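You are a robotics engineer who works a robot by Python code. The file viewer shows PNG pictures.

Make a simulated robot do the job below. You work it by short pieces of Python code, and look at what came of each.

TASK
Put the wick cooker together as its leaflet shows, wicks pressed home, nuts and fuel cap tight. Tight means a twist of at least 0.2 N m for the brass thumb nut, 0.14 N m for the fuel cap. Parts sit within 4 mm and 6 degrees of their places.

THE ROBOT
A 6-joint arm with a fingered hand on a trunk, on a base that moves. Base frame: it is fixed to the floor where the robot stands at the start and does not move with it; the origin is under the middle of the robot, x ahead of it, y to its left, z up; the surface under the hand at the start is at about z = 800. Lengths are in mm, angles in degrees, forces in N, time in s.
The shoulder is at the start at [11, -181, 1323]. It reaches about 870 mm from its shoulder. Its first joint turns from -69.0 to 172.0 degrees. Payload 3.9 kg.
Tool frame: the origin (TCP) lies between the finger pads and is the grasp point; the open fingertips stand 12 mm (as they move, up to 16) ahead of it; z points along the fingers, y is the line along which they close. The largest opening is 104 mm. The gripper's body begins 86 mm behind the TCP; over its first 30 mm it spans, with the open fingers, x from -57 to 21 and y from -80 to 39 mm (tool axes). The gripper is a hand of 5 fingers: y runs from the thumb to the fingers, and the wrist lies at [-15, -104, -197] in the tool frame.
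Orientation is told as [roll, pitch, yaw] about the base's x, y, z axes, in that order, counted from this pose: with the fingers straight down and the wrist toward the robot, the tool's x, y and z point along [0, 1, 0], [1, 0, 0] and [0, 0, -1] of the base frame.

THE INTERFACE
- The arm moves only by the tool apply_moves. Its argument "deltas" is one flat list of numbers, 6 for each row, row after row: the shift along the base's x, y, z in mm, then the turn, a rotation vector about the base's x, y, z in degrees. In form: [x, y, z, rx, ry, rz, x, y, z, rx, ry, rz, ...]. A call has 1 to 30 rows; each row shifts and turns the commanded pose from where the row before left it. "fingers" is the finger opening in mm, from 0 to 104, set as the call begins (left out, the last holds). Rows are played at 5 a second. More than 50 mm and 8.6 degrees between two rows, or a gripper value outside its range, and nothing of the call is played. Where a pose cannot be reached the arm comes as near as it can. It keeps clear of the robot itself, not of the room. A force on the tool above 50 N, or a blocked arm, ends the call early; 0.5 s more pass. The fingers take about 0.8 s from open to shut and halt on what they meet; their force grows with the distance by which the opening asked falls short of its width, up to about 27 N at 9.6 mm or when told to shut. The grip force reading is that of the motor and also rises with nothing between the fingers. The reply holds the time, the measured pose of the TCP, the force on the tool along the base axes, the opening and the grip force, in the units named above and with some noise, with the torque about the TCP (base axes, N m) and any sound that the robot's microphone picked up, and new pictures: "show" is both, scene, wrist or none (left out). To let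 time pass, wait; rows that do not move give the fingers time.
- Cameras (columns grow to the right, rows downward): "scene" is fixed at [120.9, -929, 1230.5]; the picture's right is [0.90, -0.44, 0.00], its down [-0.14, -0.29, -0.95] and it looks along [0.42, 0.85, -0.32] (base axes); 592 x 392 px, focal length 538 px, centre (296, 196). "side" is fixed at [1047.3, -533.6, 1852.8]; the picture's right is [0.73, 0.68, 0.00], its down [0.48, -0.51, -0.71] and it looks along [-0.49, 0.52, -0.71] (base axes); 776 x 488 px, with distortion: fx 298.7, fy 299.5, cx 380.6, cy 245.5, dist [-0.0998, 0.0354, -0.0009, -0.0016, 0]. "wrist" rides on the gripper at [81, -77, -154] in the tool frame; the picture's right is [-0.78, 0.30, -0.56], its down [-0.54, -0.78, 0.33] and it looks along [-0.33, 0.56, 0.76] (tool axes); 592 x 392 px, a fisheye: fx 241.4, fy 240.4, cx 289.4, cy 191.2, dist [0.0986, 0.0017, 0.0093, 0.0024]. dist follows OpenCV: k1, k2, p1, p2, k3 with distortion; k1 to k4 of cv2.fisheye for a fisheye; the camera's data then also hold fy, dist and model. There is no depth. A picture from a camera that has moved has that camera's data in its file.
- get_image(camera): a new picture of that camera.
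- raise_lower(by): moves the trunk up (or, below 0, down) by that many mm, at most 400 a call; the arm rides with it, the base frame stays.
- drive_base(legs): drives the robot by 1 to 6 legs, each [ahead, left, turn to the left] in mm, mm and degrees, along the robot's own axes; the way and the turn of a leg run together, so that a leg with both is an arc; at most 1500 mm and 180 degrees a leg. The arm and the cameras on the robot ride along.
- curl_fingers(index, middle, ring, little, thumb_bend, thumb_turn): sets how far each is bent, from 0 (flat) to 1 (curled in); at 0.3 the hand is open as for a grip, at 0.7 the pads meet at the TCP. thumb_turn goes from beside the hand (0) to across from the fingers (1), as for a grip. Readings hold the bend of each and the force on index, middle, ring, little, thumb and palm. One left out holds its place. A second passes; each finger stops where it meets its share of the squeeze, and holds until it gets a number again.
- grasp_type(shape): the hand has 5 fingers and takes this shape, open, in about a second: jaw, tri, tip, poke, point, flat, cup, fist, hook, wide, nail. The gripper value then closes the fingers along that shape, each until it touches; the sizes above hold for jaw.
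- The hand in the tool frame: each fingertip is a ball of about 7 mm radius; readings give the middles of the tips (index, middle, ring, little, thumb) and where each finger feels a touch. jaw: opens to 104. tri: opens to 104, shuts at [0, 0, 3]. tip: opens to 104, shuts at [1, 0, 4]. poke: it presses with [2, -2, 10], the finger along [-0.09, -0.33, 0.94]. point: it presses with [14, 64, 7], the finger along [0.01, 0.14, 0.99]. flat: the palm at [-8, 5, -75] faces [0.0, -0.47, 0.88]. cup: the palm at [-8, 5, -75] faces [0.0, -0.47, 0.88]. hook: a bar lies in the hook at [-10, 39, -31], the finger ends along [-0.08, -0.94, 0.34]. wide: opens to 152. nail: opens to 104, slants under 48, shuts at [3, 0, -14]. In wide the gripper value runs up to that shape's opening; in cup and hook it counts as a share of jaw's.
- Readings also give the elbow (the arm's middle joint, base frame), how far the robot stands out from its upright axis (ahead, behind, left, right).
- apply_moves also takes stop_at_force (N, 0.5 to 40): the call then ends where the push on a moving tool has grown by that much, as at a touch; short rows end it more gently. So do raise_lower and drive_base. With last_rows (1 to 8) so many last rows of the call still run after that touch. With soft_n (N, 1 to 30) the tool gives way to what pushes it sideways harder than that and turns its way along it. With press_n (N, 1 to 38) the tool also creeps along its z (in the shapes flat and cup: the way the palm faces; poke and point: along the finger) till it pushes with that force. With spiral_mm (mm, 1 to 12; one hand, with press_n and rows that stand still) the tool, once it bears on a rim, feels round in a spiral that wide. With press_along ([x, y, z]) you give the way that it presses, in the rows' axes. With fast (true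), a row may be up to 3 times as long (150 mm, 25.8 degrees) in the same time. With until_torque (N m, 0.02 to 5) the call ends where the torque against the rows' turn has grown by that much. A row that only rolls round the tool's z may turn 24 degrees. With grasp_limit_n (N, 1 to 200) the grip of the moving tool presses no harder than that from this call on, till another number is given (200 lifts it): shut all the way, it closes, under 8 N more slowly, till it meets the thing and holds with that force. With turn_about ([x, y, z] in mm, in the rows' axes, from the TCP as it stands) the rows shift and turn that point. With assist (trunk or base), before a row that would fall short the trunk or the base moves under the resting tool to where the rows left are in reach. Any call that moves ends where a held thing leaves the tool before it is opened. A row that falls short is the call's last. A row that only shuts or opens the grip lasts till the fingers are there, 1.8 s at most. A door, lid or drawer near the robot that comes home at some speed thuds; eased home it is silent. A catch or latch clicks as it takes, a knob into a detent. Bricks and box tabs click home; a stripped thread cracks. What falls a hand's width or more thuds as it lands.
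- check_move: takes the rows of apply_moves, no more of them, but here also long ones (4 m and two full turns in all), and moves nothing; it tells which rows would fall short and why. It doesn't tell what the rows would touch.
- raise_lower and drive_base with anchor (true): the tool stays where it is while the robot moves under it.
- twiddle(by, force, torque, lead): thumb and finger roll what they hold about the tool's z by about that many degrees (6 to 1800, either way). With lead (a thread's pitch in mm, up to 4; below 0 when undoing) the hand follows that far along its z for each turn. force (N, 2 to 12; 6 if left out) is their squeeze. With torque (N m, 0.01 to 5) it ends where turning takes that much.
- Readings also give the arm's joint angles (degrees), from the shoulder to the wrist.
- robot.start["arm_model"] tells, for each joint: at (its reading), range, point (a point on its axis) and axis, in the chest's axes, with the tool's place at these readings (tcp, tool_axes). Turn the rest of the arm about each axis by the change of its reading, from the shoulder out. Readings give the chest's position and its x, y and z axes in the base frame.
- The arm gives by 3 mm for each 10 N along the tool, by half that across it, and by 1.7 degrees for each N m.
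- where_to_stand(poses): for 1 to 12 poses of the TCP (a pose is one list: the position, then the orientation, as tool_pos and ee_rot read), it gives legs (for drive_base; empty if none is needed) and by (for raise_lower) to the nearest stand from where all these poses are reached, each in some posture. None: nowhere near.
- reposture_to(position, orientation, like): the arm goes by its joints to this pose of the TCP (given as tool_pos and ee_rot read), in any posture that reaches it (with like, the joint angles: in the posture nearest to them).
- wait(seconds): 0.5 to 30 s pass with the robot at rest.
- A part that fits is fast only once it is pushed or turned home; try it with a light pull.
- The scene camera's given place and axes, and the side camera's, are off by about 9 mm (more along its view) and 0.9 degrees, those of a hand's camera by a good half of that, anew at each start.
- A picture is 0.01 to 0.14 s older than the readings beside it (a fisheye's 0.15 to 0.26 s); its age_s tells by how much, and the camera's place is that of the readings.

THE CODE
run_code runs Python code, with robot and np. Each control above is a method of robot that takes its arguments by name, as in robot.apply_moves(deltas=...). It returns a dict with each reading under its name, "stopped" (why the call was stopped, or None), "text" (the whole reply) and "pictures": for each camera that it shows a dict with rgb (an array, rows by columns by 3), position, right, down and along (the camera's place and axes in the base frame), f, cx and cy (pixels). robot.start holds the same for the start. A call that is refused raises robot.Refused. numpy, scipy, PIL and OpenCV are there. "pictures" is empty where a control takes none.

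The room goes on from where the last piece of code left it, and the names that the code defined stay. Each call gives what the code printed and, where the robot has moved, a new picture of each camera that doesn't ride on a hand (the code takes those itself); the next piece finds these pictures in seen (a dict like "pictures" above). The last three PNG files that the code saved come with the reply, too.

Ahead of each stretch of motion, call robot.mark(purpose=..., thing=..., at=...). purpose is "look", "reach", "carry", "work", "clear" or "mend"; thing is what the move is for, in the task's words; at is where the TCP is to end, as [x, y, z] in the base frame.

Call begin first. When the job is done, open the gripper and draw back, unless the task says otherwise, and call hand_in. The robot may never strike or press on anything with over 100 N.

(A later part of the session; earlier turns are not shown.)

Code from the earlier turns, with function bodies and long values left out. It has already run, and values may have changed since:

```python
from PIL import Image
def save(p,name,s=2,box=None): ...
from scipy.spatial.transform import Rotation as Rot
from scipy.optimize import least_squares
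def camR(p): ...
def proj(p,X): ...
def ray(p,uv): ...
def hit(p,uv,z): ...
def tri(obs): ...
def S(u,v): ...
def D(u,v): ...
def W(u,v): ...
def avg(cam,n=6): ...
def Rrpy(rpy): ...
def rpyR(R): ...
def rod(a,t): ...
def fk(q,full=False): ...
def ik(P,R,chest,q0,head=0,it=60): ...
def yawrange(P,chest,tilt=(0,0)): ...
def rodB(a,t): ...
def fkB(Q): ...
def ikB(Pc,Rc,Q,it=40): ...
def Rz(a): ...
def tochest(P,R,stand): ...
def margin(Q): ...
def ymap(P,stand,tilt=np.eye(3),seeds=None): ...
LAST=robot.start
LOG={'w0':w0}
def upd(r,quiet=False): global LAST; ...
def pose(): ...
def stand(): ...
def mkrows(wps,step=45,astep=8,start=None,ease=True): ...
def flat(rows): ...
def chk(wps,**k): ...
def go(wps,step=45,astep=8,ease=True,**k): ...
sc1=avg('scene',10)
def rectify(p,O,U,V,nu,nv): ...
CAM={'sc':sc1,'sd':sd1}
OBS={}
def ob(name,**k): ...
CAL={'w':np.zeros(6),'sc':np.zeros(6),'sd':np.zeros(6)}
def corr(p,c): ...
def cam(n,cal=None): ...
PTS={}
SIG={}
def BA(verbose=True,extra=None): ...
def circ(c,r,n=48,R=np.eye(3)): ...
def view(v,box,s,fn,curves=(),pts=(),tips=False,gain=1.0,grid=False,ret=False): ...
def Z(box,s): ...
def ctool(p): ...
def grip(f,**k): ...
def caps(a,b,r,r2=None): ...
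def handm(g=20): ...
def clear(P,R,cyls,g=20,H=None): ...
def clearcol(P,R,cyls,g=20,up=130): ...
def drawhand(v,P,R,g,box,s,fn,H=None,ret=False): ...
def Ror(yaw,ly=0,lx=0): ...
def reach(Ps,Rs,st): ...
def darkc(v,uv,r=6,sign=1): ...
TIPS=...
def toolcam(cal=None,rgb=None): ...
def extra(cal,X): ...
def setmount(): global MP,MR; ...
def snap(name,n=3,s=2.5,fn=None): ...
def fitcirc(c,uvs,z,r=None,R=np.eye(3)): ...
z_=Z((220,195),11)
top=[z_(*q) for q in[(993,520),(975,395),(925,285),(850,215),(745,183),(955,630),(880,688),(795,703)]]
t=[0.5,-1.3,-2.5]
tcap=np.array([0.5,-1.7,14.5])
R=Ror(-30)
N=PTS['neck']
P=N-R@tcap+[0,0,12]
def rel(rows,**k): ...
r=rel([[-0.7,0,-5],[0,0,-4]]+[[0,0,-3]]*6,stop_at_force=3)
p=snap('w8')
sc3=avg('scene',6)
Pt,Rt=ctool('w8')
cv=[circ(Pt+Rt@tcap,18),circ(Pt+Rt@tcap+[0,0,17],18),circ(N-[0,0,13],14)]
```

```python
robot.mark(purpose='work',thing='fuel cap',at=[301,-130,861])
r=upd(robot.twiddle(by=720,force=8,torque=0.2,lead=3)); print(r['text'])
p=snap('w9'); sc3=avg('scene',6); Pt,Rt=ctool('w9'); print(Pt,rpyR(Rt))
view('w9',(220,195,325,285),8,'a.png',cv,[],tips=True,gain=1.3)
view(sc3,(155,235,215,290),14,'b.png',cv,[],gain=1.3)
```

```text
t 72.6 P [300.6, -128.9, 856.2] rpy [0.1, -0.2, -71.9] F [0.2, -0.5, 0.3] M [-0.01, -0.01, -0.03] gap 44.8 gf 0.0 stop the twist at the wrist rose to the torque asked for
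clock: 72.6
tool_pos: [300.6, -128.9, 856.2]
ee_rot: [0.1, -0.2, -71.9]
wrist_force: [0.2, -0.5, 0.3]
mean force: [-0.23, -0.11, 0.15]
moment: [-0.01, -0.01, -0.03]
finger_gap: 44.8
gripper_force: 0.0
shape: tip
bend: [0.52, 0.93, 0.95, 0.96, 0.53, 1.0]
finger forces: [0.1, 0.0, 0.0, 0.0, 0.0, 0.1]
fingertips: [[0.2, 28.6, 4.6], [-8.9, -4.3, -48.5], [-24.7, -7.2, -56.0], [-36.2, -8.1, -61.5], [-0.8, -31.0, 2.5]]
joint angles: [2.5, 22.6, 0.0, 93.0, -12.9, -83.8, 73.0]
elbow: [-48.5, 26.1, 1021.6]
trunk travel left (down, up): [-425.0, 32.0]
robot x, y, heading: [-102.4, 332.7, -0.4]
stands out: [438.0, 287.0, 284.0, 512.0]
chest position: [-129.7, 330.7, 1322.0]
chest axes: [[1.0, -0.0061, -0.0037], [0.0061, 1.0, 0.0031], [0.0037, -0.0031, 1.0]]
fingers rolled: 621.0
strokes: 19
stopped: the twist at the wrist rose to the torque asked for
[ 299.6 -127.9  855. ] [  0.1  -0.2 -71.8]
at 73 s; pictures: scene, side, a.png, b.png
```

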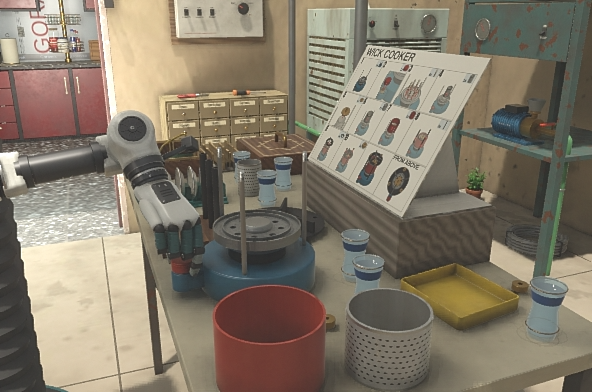

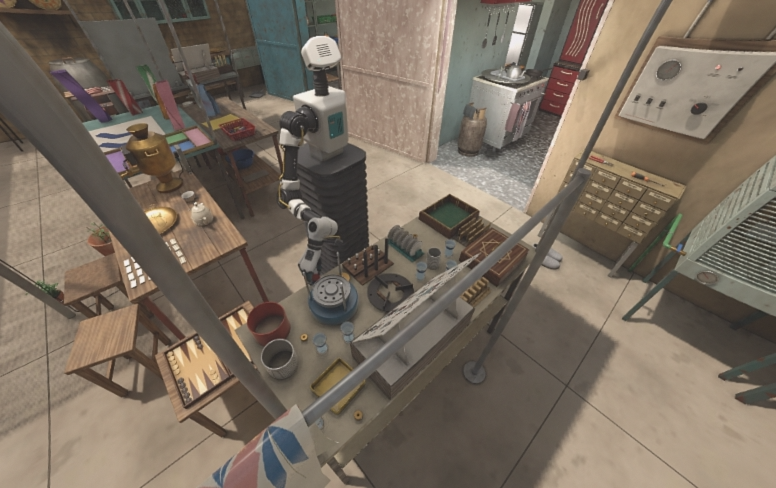

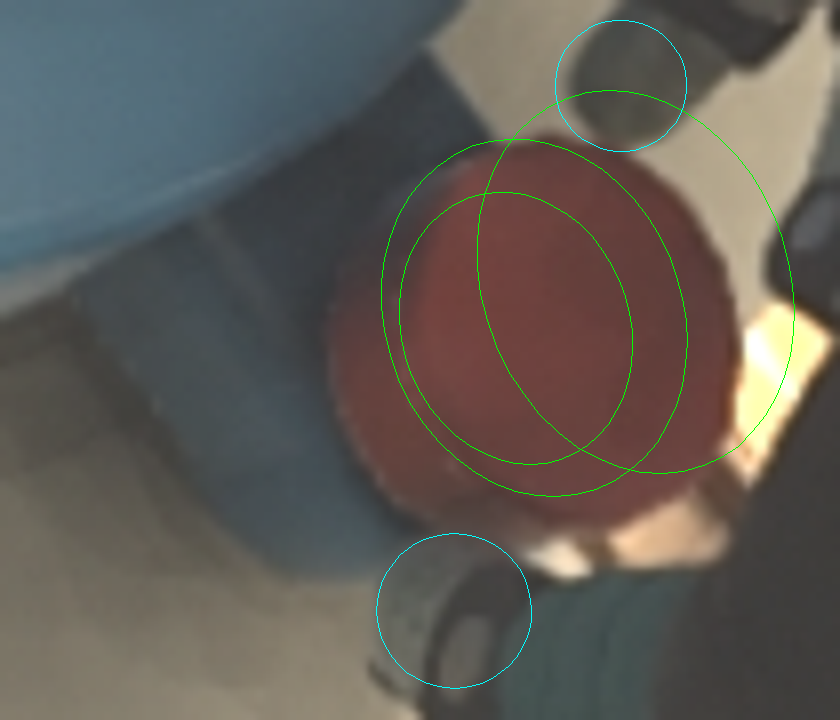

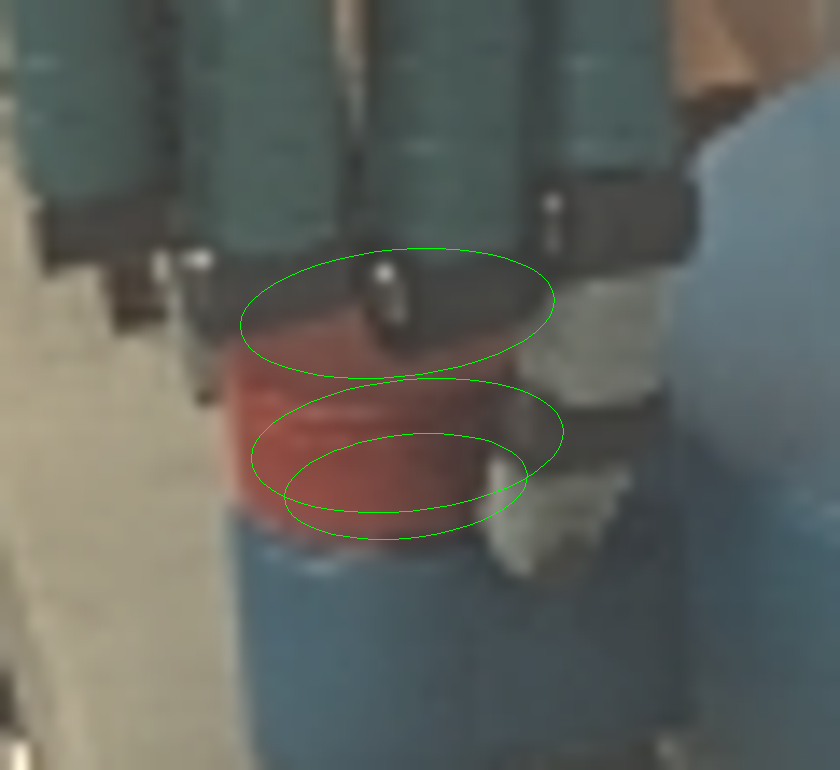

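```python
def addholes(v,ids=range(8),rr=6.3,show=True,add=True):
    c=cam(v); out={}
    for i in ids:
        X=PTS['H%d'%i]; uv=proj(c,X)[0]; e=proj(c,circ(X,rr,12))-uv; r=np.linalg.norm(e,axis=1).max()+0.5
        if not(8<uv[0]<584 and 8<uv[1]<384): continue
        d=darkc(v,uv,r); out[i]=np.array(d)-uv
        if add: ob('H%d'%i,**{v:d}); SIG['H%d'%i]=0.3
    if show: print(v,{i:tuple(float(a) for a in e.round(1)) for i,e in out.items()})
    return out
addholes('w7',[1,2,3,4,5]); addholes('w8',[1,2,3,4,5])
save(LOG['w9'],'w.png',2.5)
d=np.abs(sc3['rgb'].astype(int)-sc1['rgb'].astype(int)).mean(2); print(d[160:290,236:320].mean())
ims=[view(q,(205,150,325,300),5,None,ret=True) for q in(sc1,sc3)]; Image.fromarray(np.hstack([np.array(i) for i in ims])).save('a.png')
cv=[]
for i in(1,2,5,6): X=PTS['wk%d'%i]; cv+=[circ(X,5),circ(X-[0,0,27],5)]
view('w7',(0,110,200,240),8,'b.png',cv,[PTS['knob']],gain=1.2)
```

```text
w7 {1: (1.3, -1.5), 2: (2.3, -2.0), 3: (2.1, -2.2), 4: (2.0, -2.1), 5: (1.7, -1.7)}
w8 {1: (0.0, 0.1), 2: (1.0, -0.1), 3: (1.0, -0.1), 4: (1.0, -0.4), 5: (0.7, -0.2)}
3.6172161172161164
at 73 s; pictures: w.png, a.png, b.png
```

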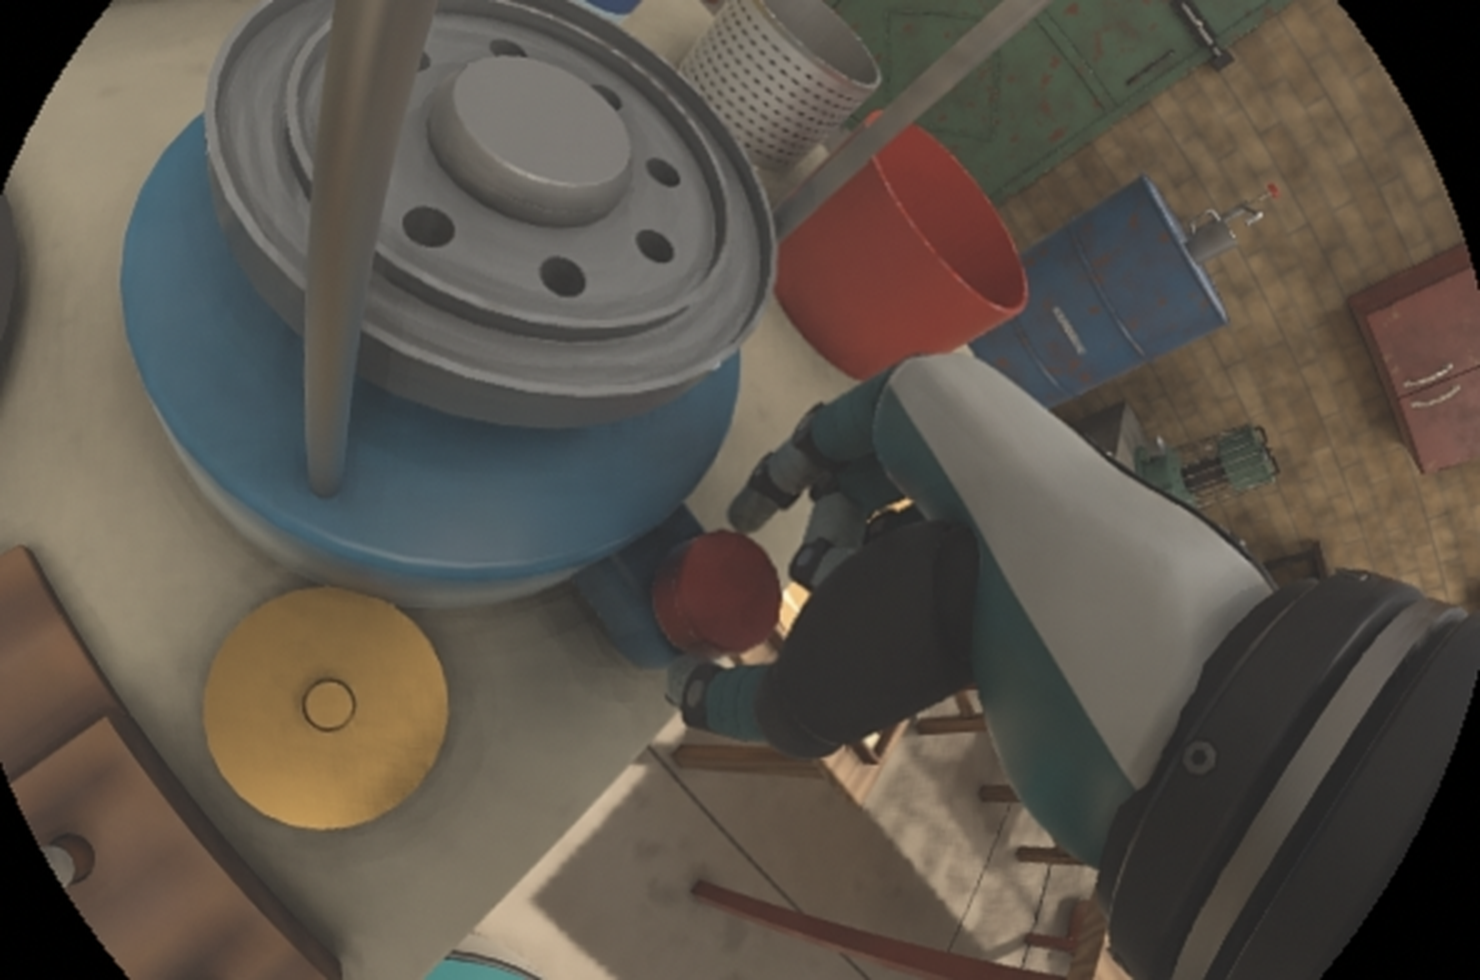

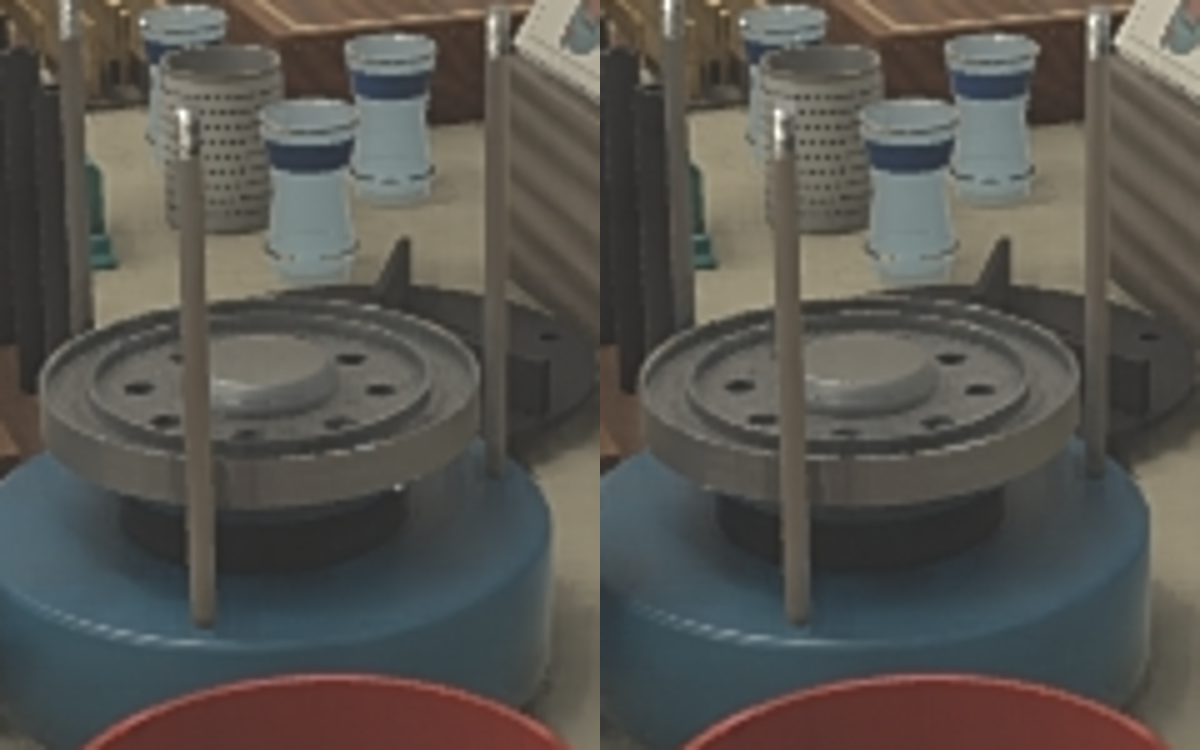

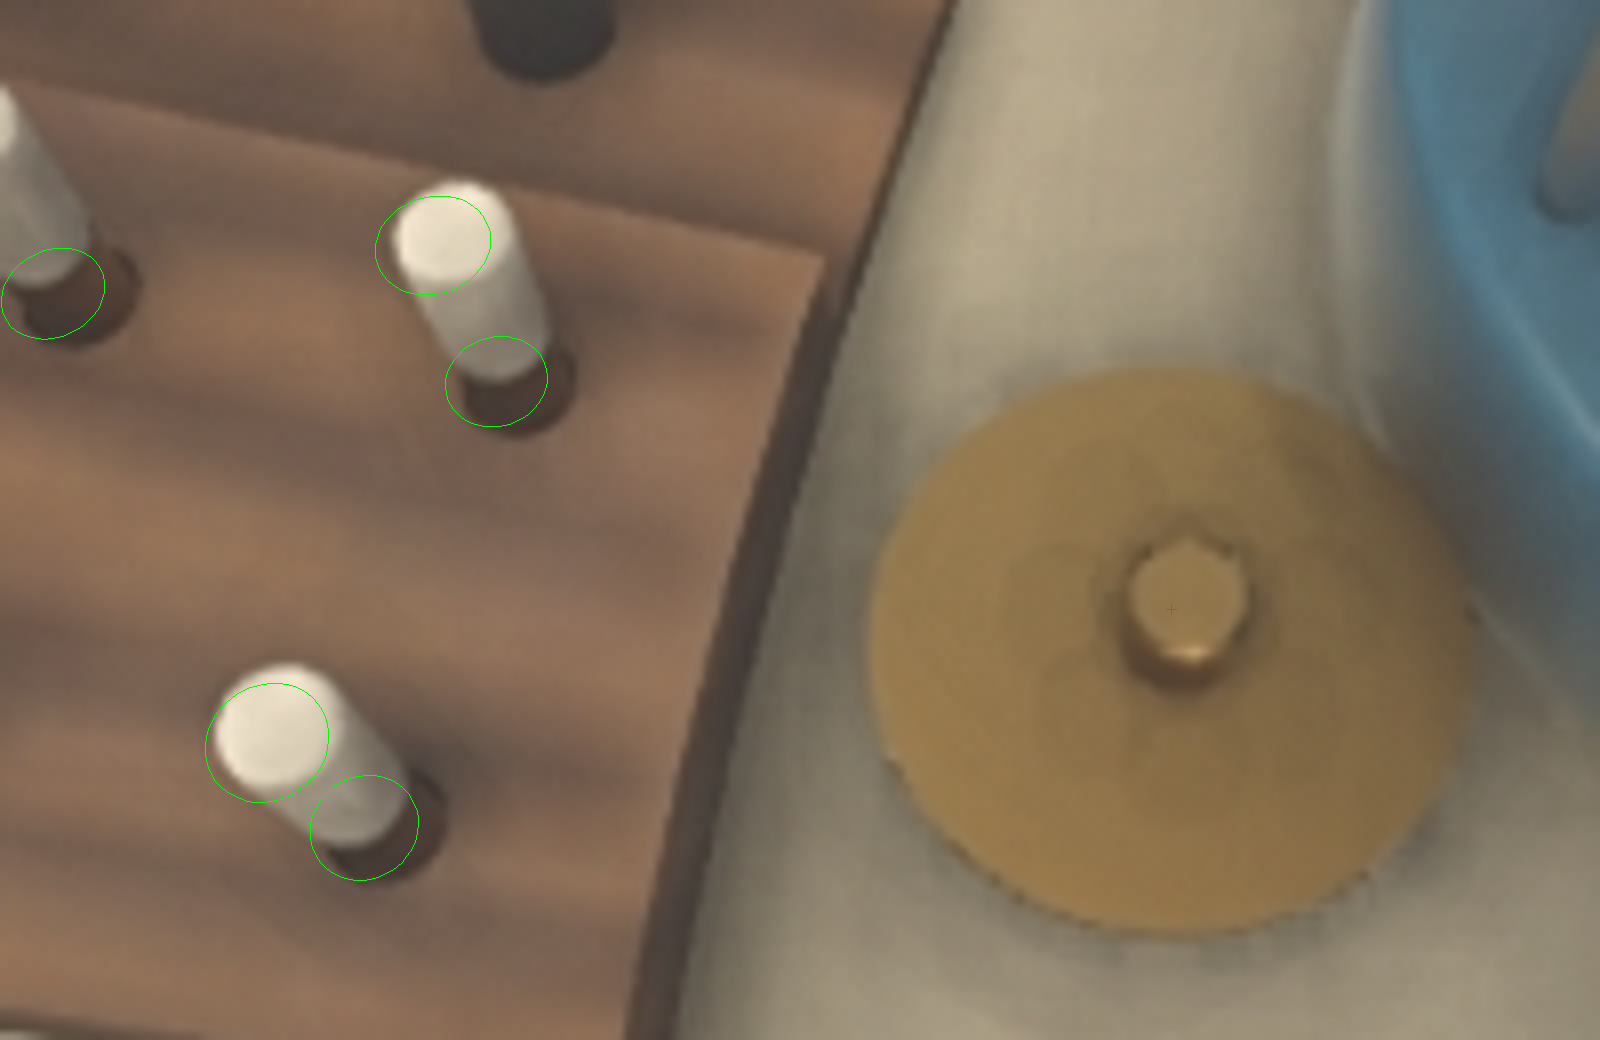

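```python
z_=Z((0,110),8); ob('wk1',w7=z_(279,725)); ob('wk5',w7=z_(452,233)); ob('knob',w7=z_(1187,596),w9=W(329,704)); ob('rh1',w7=W(371,146))
import inspect
src=inspect.getsource(BA) if False else None
VS=np.array([.8,.8,.8,.08,.08,.08])
def BA(verbose=True,extra=extra):
    names=[n for n in OBS if len(OBS[n])>1]; views=sorted({c for n in names for c in OBS[n]}); wv=[v for v in views if v not in CAM]
    X0=np.array([tri([(cam(c),uv) for c,uv in OBS[n].items()])[0] for n in names])
    idx={v:[i for i,n in enumerate(names) if v in OBS[n]] for v in views}
    uvs={v:np.array([OBS[names[i]][v] for i in idx[v]]) for v in views}
    sg={v:np.array([SIG.get((names[i],v),SIG.get(names[i],0.5)) for i in idx[v]])[:,None] for v in views}
    def f(x,out=False):
        cal={'w':x[:6],'sc':x[6:12],'sd':x[12:18]}; dv=x[18:18+6*len(wv)].reshape(-1,6); X=x[18+6*len(wv):].reshape(-1,3); res=[];o={}
        for v in views:
            c=cam(v,cal)
            if v in wv: c=corr(c,dv[wv.index(v)])
            e=proj(c,X[idx[v]])-uvs[v]; res.append((e/sg[v]).ravel()); o[v]=e
        res+= [x[:6]/np.array([4,4,5,.4,.4,.4]),x[6:12]/np.array([7,7,12,.7,.7,.7]),x[12:18]/np.array([7,7,12,.7,.7,.7]),(dv/VS).ravel()]
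        if extra: res.append(extra(cal,dict(zip(names,X))))
        return o if out else np.concatenate(res)
    x0=np.r_[CAL['w'],CAL['sc'],CAL['sd'],np.zeros(6*len(wv)),X0.ravel()]
    s=least_squares(f,x0,loss='soft_l1',f_scale=2,x_scale='jac',max_nfev=25); x=s.x
    CAL.update({'w':x[:6],'sc':x[6:12],'sd':x[12:18]}); PTS.update(dict(zip(names,x[18+6*len(wv):].reshape(-1,3))))
    sd_=np.sqrt(np.diag(np.linalg.inv(s.jac.T@s.jac)))
    with np.printoptions(precision=2): print(CAL,'\nsigma w',sd_[:6]); print({v:d[:3] for v,d in zip(wv,x[18:18+6*len(wv)].reshape(-1,6))})
    o=f(x,True)
    for i,n in enumerate(names):
        e={v:tuple(float(a) for a in np.round(o[v][idx[v].index(i)],1)) for v in OBS[n]}
        if verbose or max(np.abs(list(e.values())).ravel())>1.5: print(n,PTS[n],e)
TIPS.append(('w9',0,Z((220,195),8)(630,82)))
BA(False)
for k in PTS:
    if k[:2] in('wk','sp','ro','kn') or k[0]=='H': print(k,PTS[k],end='; ')
Hs=np.array([PTS['H%d'%i] for i in range(8)]); Cc=Hs.mean(0); print(Cc,np.linalg.norm(Hs-Cc,axis=1),np.degrees(np.arctan2(*(Hs-Cc)[:,1::-1].T))-45*np.arange(8))
TANK=dict(c=Cc[:2].copy(),a=17.0,z=Cc[2]); RH=np.linalg.norm(Hs-Cc,axis=1).mean()
def holepos(i,T=None):
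    T=T or TANK; a=np.radians(T['a']+45*i); return np.r_[T['c']+RH*np.array([np.cos(a),np.sin(a)]),T['z']]
def holeobs(v,ids,T=None):
    c=cam(v); out={}
    for i in ids:
        X=holepos(i,T); uv=proj(c,X)[0]; r=np.linalg.norm(proj(c,circ(X,6.3,12))-uv,axis=1).max()+1
        out[i]=darkc(v,uv,r)
    return out
o=holeobs('w9',[3,4,5,6]); print({i:hit(cam('w9'),uv,TANK['z'])-holepos(i) for i,uv in o.items()})
for i,uv in o.items(): ob('G%d'%i,w9=uv); SIG['G%d'%i]=0.3
```

```text
{'w': array([-1.14,  4.79,  2.71,  0.33, -0.05, -0.44]), 'sc': array([-15.73,  -5.12, -10.35,   0.2 ,   0.43,   0.29]), 'sd': array([ 4.09,  1.44,  9.69,  0.02,  0.36, -0.  ])} 
sigma w [0.63 0.54 1.31 0.12 0.12 0.09]
{'w0': array([-0.32, -0.82,  0.09]), 'w1': array([ 0.26,  0.27, -0.2 ]), 'w2': array([0.46, 0.11, 0.36]), 'w3': array([-0.31, -0.08, -0.47]), 'w6': array([0.65, 0.21, 0.15]), 'w7': array([-0.99,  1.03, -0.14]), 'w8': array([-0.09, -0.42, -0.06]), 'w9': array([ 0.32, -0.42,  0.42])}
leafBR [ 654.5 -237.7  914.5] {'sc': (0.7, -0.5), 'sd': (0.5, 0.7), 'w0': (-1.1, -0.8), 'w1': (-0.3, 0.0), 'w6': (1.3, 1.9)}
rodA [ 376.3 -210.3 1020.9]; rodB [ 513.4 -147.9 1024.9]; rodC [ 392.6  -62.9 1025.4]; sp1 [433.  174.1 960.7]; sp2 [427.5 114.8 960.7]; sp3 [421.4  55.5 961.5]; wk1 [323.4  47.4 855. ]; wk5 [368.8  42.6 856.4]; wk6 [373.2  88.6 856.5]; wk7 [377.3 133.8 857.8]; wk8 [381.1 178.4 859. ]; wk4 [336.6 182.5 858.2]; wk3 [331.3 138.1 857.7]; wk2 [327.6  93.1 857. ]; H0 [ 465.6 -127.9  901.9]; H1 [ 445.7 -103.7  901.8]; H2 [ 414.5 -100.7  901.8]; H3 [ 390.5 -120.8  901.6]; H4 [ 387.5 -152.   901.6]; H5 [ 407.5 -176.2  901.5]; H6 [ 438.8 -179.1  901.4]; H7 [ 462.9 -158.9  901.2]; knob [353.  -28.2 826.2]; [ 426.6 -139.9  901.6] [40.8 40.9 41.  40.9 41.  41.  41.  41. ] [  17.1   17.3   17.2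   17.2 -342.9 -342.8 -342.8 -342.6]
{3: array([-0.1,  2.9,  0. ]), 4: array([-0.5,  3.2,  0. ]), 5: array([-1. ,  3.2,  0. ]), 6: array([  4.4, -10. ,   0. ])}
at 73 s; pictures: none, as the robot has not moved
```

```python
del OBS['G6']
TANK['c']=Cc[:2]+[-0.5,2.5]; TANK['a']=16.2
def rodsxy(T=None):
    T=T or TANK; return [(*(T['c']+86*np.array([np.cos(a),np.sin(a)])),1026,4) for a in np.radians(T['a']-22.5+np.array([240,0,120]))]
print(np.array(rodsxy()))
spac=[(*PTS[k][:2],962,7.5) for k in('sp1','sp2','sp3')]
GP=np.array([0.3,-1.0,4.0])
WK={i:np.r_[PTS['wk%d'%i][:2],857.] for i in range(1,9)}
st=stand(); print(st)
leans=[(ly,lx) for ly in(-30,-20,-10,0,10,20) for lx in(-20,-10,0,10)]; ys=np.arange(-110,101,10)
cand=[(y,*l) for l in leans for y in ys]; RC=[Ror(*c_) for c_ in cand]
def table(G,obst,g,up):
    H=handm(g)[::2]; Ps=[G-R@GP for R in RC]
    cl=np.array([min(clear(P+[0,0,d],R,obst,H=H) for d in range(0,up+1,20)) for P,R in zip(Ps,RC)])
    m=np.minimum(reach(Ps,RC,st)[0],reach([P+[0,0,up] for P in Ps],RC,st)[0]); return cl.reshape(len(leans),-1),m.reshape(len(leans),-1)
TH={i:table(holepos(i)+[0,0,15],rodsxy(),28,120) for i in range(8)}
TW={i:table(WK[i]-[0,0,5.5],rodsxy()+spac,28,100) for i in WK}
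from scipy.optimize import linear_sum_assignment
best={};M=np.zeros((8,8))
for h in range(8):
    for w_ in WK:
        b=(-1e9,)
        for li,l in enumerate(leans):
            a=np.minimum(TH[h][0][li],18)-100*(TH[h][1][li]<6); c_=np.minimum(TW[w_][0][li],16)-100*(TW[w_][1][li]<4)
            s=a[:,None]+c_[None,:]-0.04*np.abs(ys[:,None]-ys[None,:])-0.02*np.abs(ys[:,None])-0.12*abs(l[0])-0.3*abs(l[1])
            i,j=np.unravel_index(s.argmax(),s.shape)
            if s[i,j]>b[0]: b=(round(s[i,j],1),l,int(ys[i]),int(TH[h][0][li][i]),int(TH[h][1][li][i]),int(ys[j]),int(TW[w_][0][li][j]),int(TW[w_][1][li][j]))
        best[h,w_]=b; M[h,w_-1]=b[0]
print(M)
for h,w_ in zip(*linear_sum_assignment(-M)): print('hole',h,'wick',w_+1,best[h,w_+1])
```

```text
[[ 375.2 -206.7 1026.     4. ]
 [ 511.6 -146.8 1026.     4. ]
 [ 391.6  -58.6 1026.     4. ]]
(-102.4, 332.7, -0.4, -1.0)
[[31.6 31.6 29.2 28.4 31.6 32.  32.  28.4]
 [34.  34.  34.  33.6 32.4 30.4 30.4 29.1]
 [33.8 33.8 33.8 33.8 32.4 30.4 29.8 27.9]
 [34.  34.  34.  33.8 32.8 31.2 31.2 27.3]
 [31.6 31.6 31.2 30.8 29.  28.6 29.4 29.2]
 [30.4 30.2 29.  28.2 27.8 27.4 29.  28.2]
 [32.2 32.2 31.  30.7 28.7 27.6 29.2 28.4]
 [33.  33.  31.8 30.6 33.  32.2 32.2 24.5]]
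hole 0 wick 6 (np.float64(32.0), (0, 0), -100, 24, 14, -100, 18, 4)
hole 1 wick 3 (np.float64(34.0), (0, 0), 0, 18, 31, 0, 45, 14)
hole 2 wick 4 (np.float64(33.8), (0, 0), 10, 18, 32, 10, 39, 7)
hole 3 wick 2 (np.float64(34.0), (0, 0), 0, 27, 37, 0, 43, 22)
hole 4 wick 8 (np.float64(29.2), (-30, 0), 60, 24, 45, 60, 17, 13)
hole 5 wick 7 (np.float64(29.0), (-30, 0), 10, 21, 41, 40, 17, 11)
hole 6 wick 1 (np.float64(32.2), (-10, 0), -30, 18, 30, -30, 39, 18)
hole 7 wick 5 (np.float64(33.0), (0, 0), -50, 19, 28, -50, 19, 20)
at 73 s; pictures: none, as the robot has not moved
```

```python
PLACED={}; INBLOCK=set(WK)
def obstacles(skipw=None,skiph=None):
    O=rodsxy()+spac+[(*TANK['c'],906,73),(*TANK['c'],910,25),(*TANK['c'],852,103)]
    O+=[(*WK[i][:2],858,5) for i in INBLOCK if i!=skipw]+[(*holepos(i)[:2],923,5) for i in PLACED if i!=skiph]
    return O
def pathclear(wps,g,O,held=None,start=None,**k):
    P,R=start or pose(); rows=mkrows(wps,step=10,astep=3,start=(P,R),ease=False); H=handm(g)[::2]
    if held is not None: H=np.r_[H,held]
    out=[];Ps=[];Rs=[]
    for r in rows:
        P=P+r[:3]; R=Rot.from_rotvec(r[3:],degrees=True).as_matrix()@R; out.append(clear(P,R,O,H=H)); Ps.append(P);Rs.append(R)
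    m,Q=reach(Ps,Rs,stand()); i=int(np.argmin(out))
    print('min clearance %.0f at'%out[i],Ps[i],'| profile',np.round(out[::max(1,len(out)//14)]).astype(int),'| reach margin %.0f'%m.min())
    return min(out),m.min()
R=Ror(0); G=WK[2]-[0,0,5.5]; P,R_=pose()
wps=[(P+[-3,0,35],R_),([290,-70,915],Ror(-50)),([315,50,905],Ror(-8)),(G-R@GP+[0,0,28],R)]
pathclear(wps,45,obstacles(2)); chk(wps)
```

```text
min clearance 10 at [ 299.9 -128.9  865. ] | profile [10 24 33 32 33 38 42 46 44 47 58 47 40 37 29 17] | reach margin 26
12 every row is in reach
fingertips at the last pose, as now bent (base frame): [[357.0, 92.0, 878.0], [324.0, 83.0, 930.0], [321.0, 67.0, 938.0], [320.0, 56.0, 944.0], [297.0, 92.0, 879.0]]
at 73 s; pictures: scene, side
```

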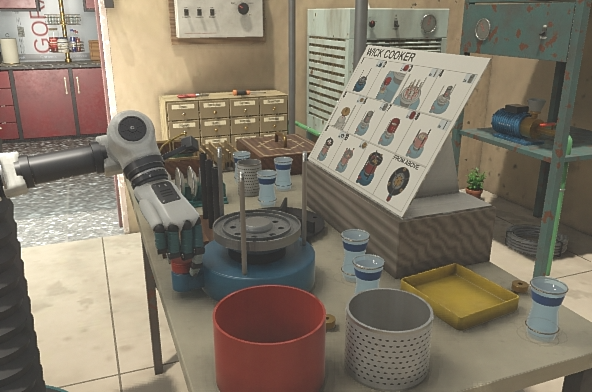

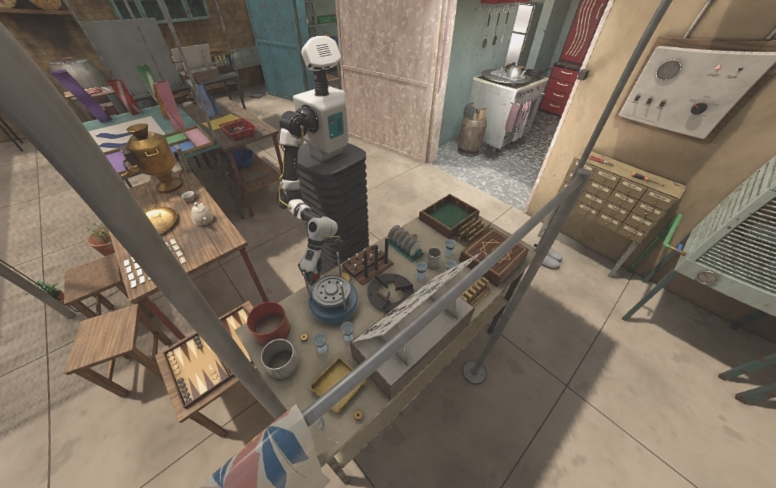

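```python
robot.mark(purpose='reach',thing='wick',at=[float(v) for v in G-R@GP])
go(wps)
p=snap('k1',fn='w.png')
def wickcv(X,L=21): return [circ(X,5),circ(np.array(X)-[0,0,L],5)]
cv=sum([wickcv(WK[i]) for i in WK],[])
view('k1',(170,150,330,310),7,'a.png',cv,tips=True,gain=1.2)
```

```text
t 75.5 P [328.8, 92.0, 882.4] rpy [-0.2, -0.1, 0.1] F [-0.1, -0.9, -0.4] M [0.0, 0.01, 0.01] gap 44.8 gf 0.0 stop None
at 75 s; pictures: scene, side, w.png, a.png
```

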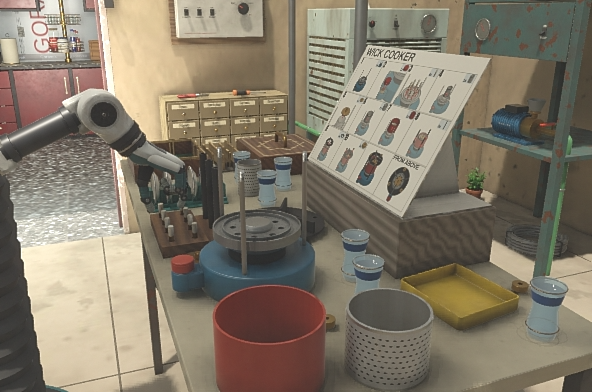

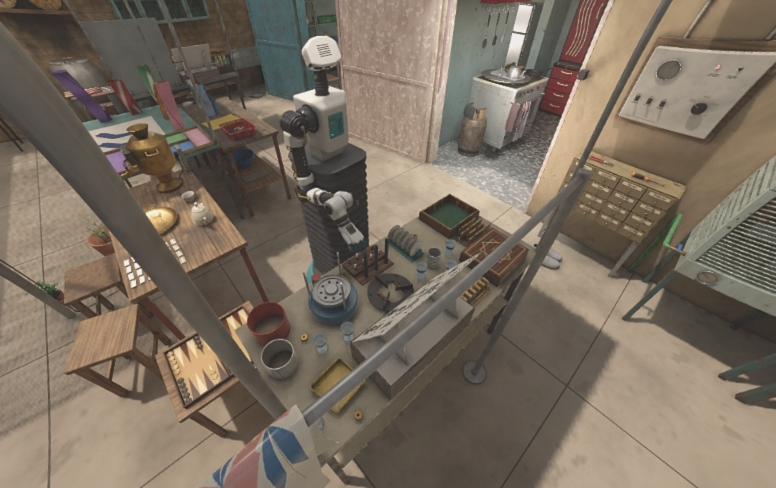

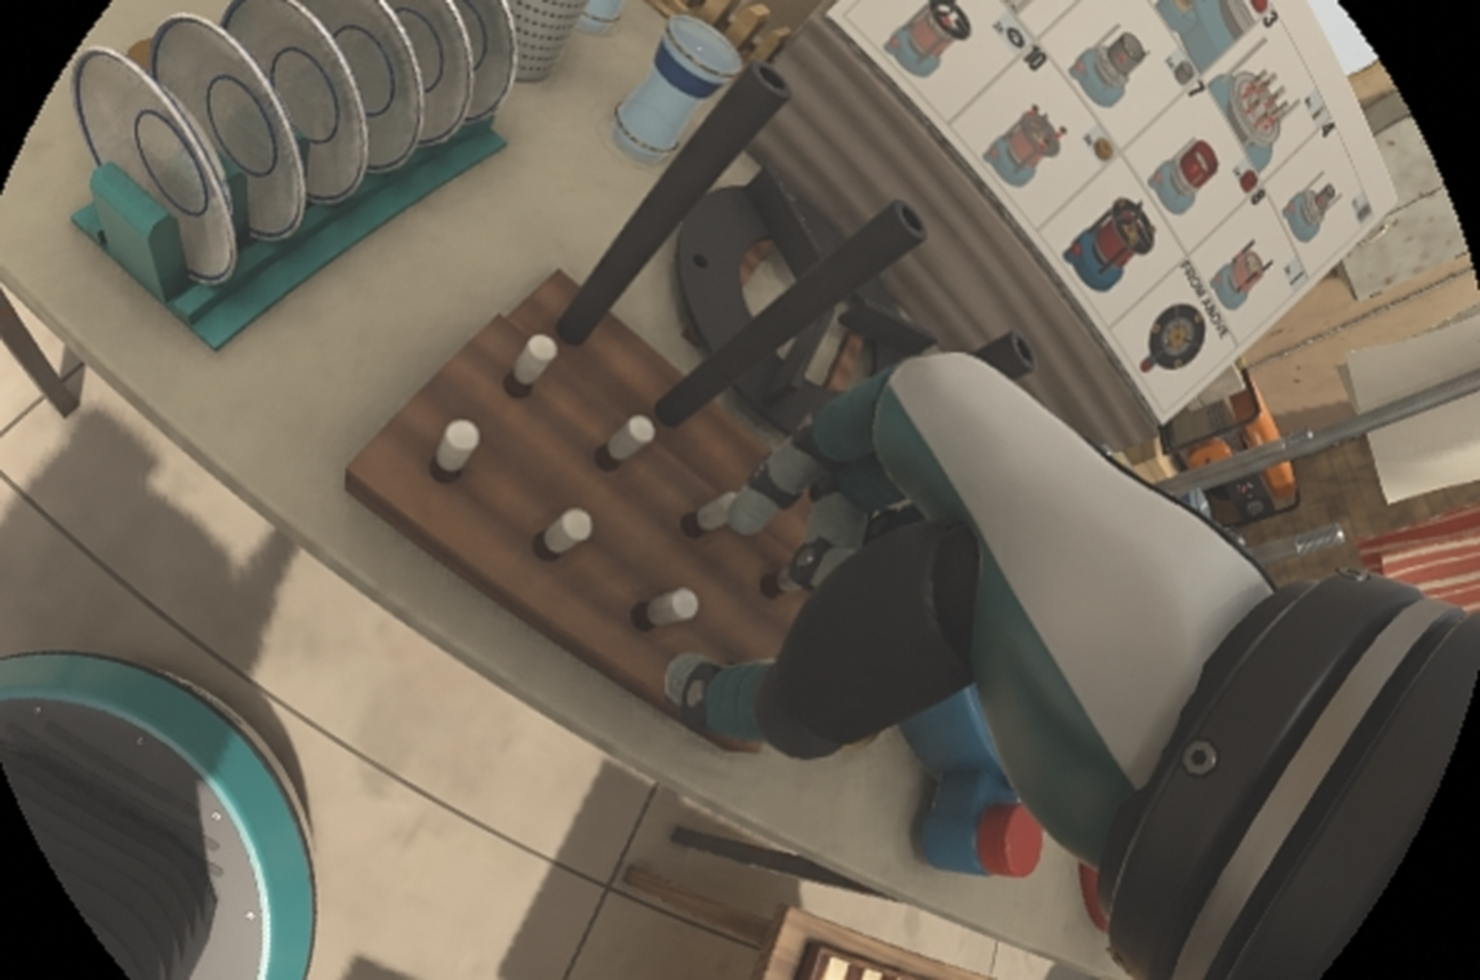

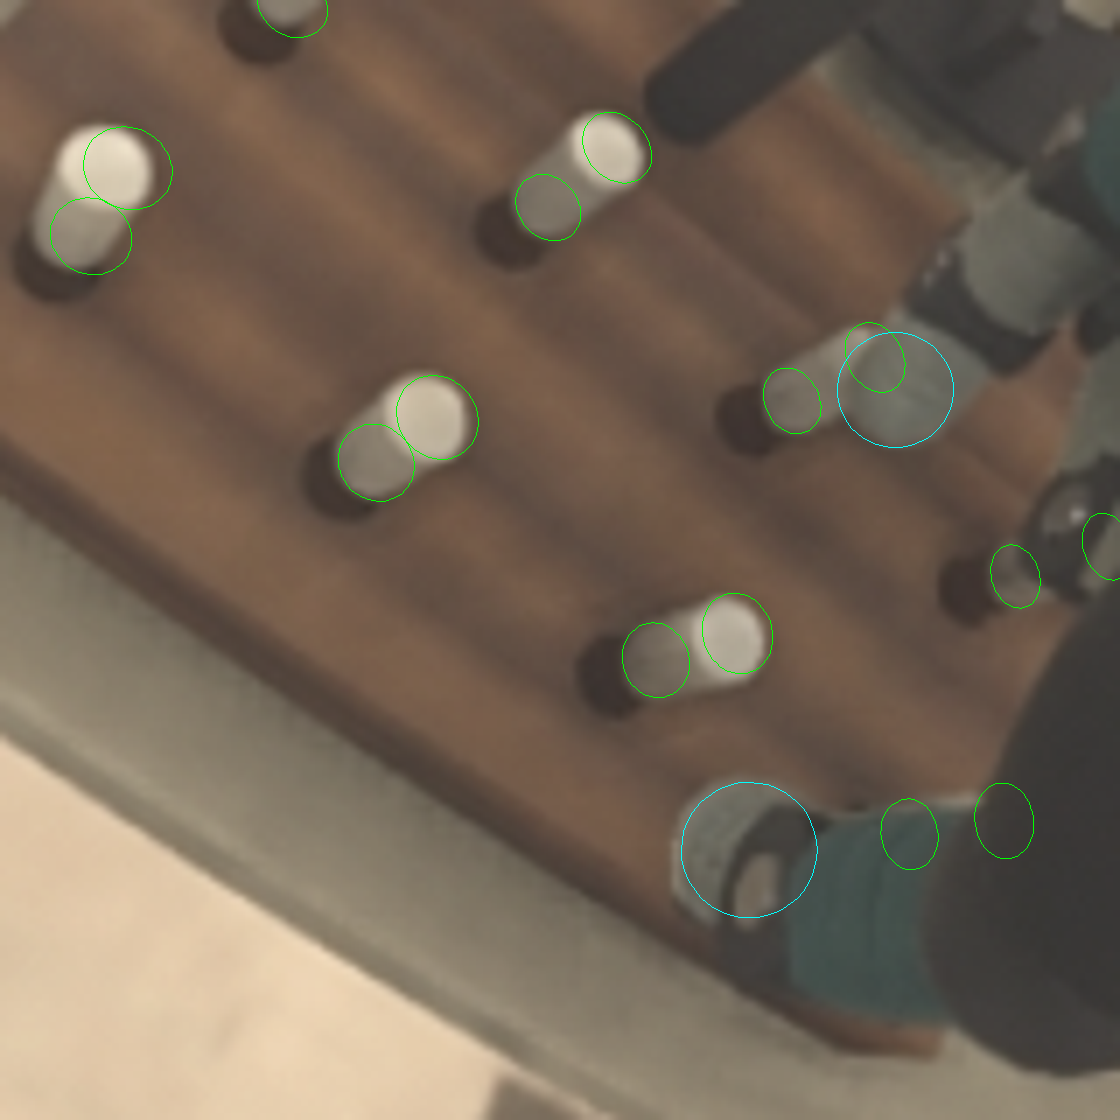

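```python
z_=Z((170,150),7)
ob('wk2',k1=z_(730,636)); ob('wk3',k1=z_(425,417)); ob('wk4',k1=z_(106,169)); ob('wk7',k1=z_(607,147)); ob('wk8',k1=W(541,348))
ob('sp1',k1=W(770,82)); ob('sp2',k1=W(907,222)); ob('sp3',k1=W(1019,353)); ob('rh3',k1=W(700,261)); ob('leafBR',k1=W(1163,424))
TIPS.append(('k1',0,z_(897,392))); TIPS.append(('k1',4,z_(740,850)))
BA(False); print({i:PTS['wk%d'%i] for i in WK})
zt=np.mean([PTS['wk%d'%i][2] for i in WK]); WK={i:np.r_[PTS['wk%d'%i][:2],zt] for i in WK}
X=hit(cam('k1'),OBS['wk2']['k1'],zt); Pt,Rt=ctool('k1'); d=X-[0,0,5.5]-(Pt+Rt@GP); print(X,Pt,d)
rel([d*[1,1,0.55],[0,0,d[2]*0.45],[0,0,0]],fingers=26)
print(LAST['fingertips'])
p=snap('k2'); view('k2',(235,195,325,285),9,'a.png',wickcv(X),tips=True,gain=1.3)
```

```text
{'w': array([-1.13,  4.89,  2.93,  0.36, -0.02, -0.47]), 'sc': array([-15.69,  -5.18, -11.35,   0.16,   0.44,   0.21]), 'sd': array([ 3.74,  0.89,  9.02, -0.04,  0.38, -0.03])} 
sigma w [0.56 0.51 1.21 0.12 0.12 0.08]
{'k1': array([ 1.25, -0.43, -1.09]), 'w0': array([-0.24, -0.76,  0.11]), 'w1': array([ 0.11,  0.12, -0.14]), 'w2': array([0.28, 0.15, 0.44]), 'w3': array([-0.42, -0.15, -0.37]), 'w6': array([0.36, 0.57, 0.4 ]), 'w7': array([-1.22,  1.24,  0.13]), 'w8': array([-0.3 , -0.18,  0.12]), 'w9': array([ 0.21, -0.6 ,  0.41])}
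leafBR [ 654.2 -238.5  915.1] {'sc': (0.5, -0.9), 'sd': (0.3, 0.5), 'w0': (-0.9, -0.7), 'w1': (0.0, 0.6), 'w6': (1.9, 1.8), 'k1': (-1.7, -0.5)}
{1: array([323.4,  47.3, 853.9]), 2: array([327.7,  92.7, 856.7]), 3: array([331.5, 138.3, 856.5]), 4: array([336.4, 183.7, 856.2]), 5: array([368.9,  42.6, 855.3]), 6: array([373.3,  88.6, 855.3]), 7: array([377.6, 134. , 856.8]), 8: array([381.4, 179.4, 856.7])}
[327.3  93.4 855.9] [328.2  94.  881.4] [  0.1  -1.  -27. ]
t 76.5 P [328.4, 91.4, 854.2] rpy [-0.1, -0.1, 0.0] F [-0.2, 0.4, 0.0] M [-0.01, 0.03, 0.0] gap 27.5 gf 0.1 stop None
[[-0.3, 18.7, 4.1], [-8.9, -4.3, -48.5], [-24.7, -7.2, -56.0], [-36.2, -8.1, -61.5], [-0.1, -20.9, 2.9]]
at 76 s; pictures: scene, side, a.png
```

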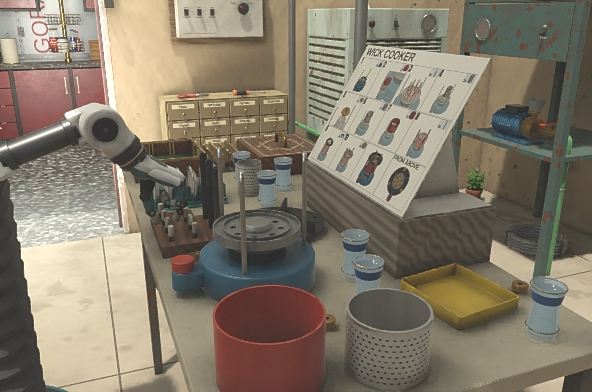

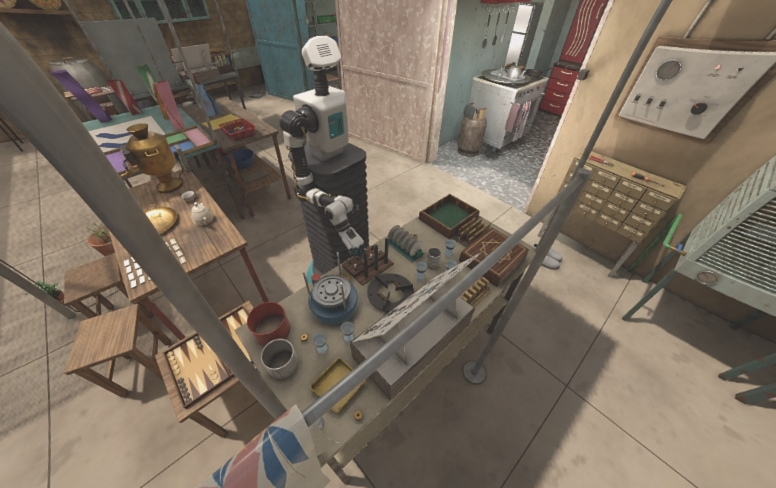

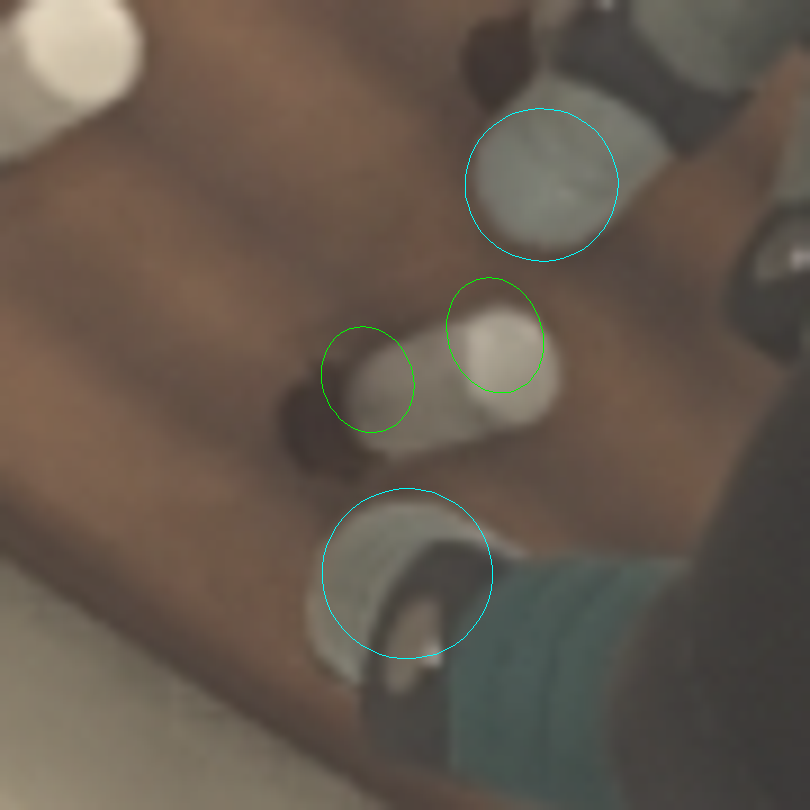

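```python
uv=Z((235,195),9)(509,366)
for z in(-3,-1.5,0): print(hit(toolcam(),uv,z))
print(ctool('k2')[0])
r=grip(0,grasp_limit_n=14); print(r['fingertips'],r['finger forces'])
robot.mark(purpose='carry',thing='wick',at=[float(v) for v in holepos(3)+[0,0,20]])
r=rel([[0,0,10],[0,0,20],[0,0,20],[0,0,10]]); print(r['fingertips'],r['finger forces'])
p=snap('k3'); sc3=avg('scene',6)
view('k3',(225,195,325,285),9,'a.png',[],tips=True,gain=1.3)
view(sc3,(140,165,200,245),12,'b.png',[],[ctool('k3')[0]],gain=1.3)
```

```text
[ 0.5 -2.6 -3. ]
[-0.3 -1.8 -1.5]
[-1.1 -1.   0. ]
[327.1  91.7 854.8]
t 78.0 P [328.7, 91.4, 854.2] rpy [-0.1, -0.1, 0.0] F [0.0, 0.0, 0.3] M [0.03, -0.02, -0.01] gap 3.6 gf 7.6 stop None
[[1.1, 6.8, 3.9], [-8.9, -3.3, -51.2], [-23.3, -7.2, -60.1], [-35.4, -8.1, -66.6], [-0.8, -12.3, 3.1]] [13.2, 0.0, 0.0, 0.0, 12.5, 0.0]
t 79.2 P [327.8, 91.3, 915.3] rpy [-0.1, -0.2, 0.0] F [-0.5, -0.1, 0.0] M [0.02, 0.05, -0.01] gap 3.4 gf 6.5 stop None
[[1.1, 6.8, 3.9], [-9.1, -2.6, -59.5], [-25.5, -4.6, -65.8], [-37.3, -5.5, -70.7], [-0.6, -12.6, 3.6]] [6.6, 0.0, 0.1, 0.0, 6.7, 0.0]
at 79 s; pictures: scene, side, a.png, b.png
```

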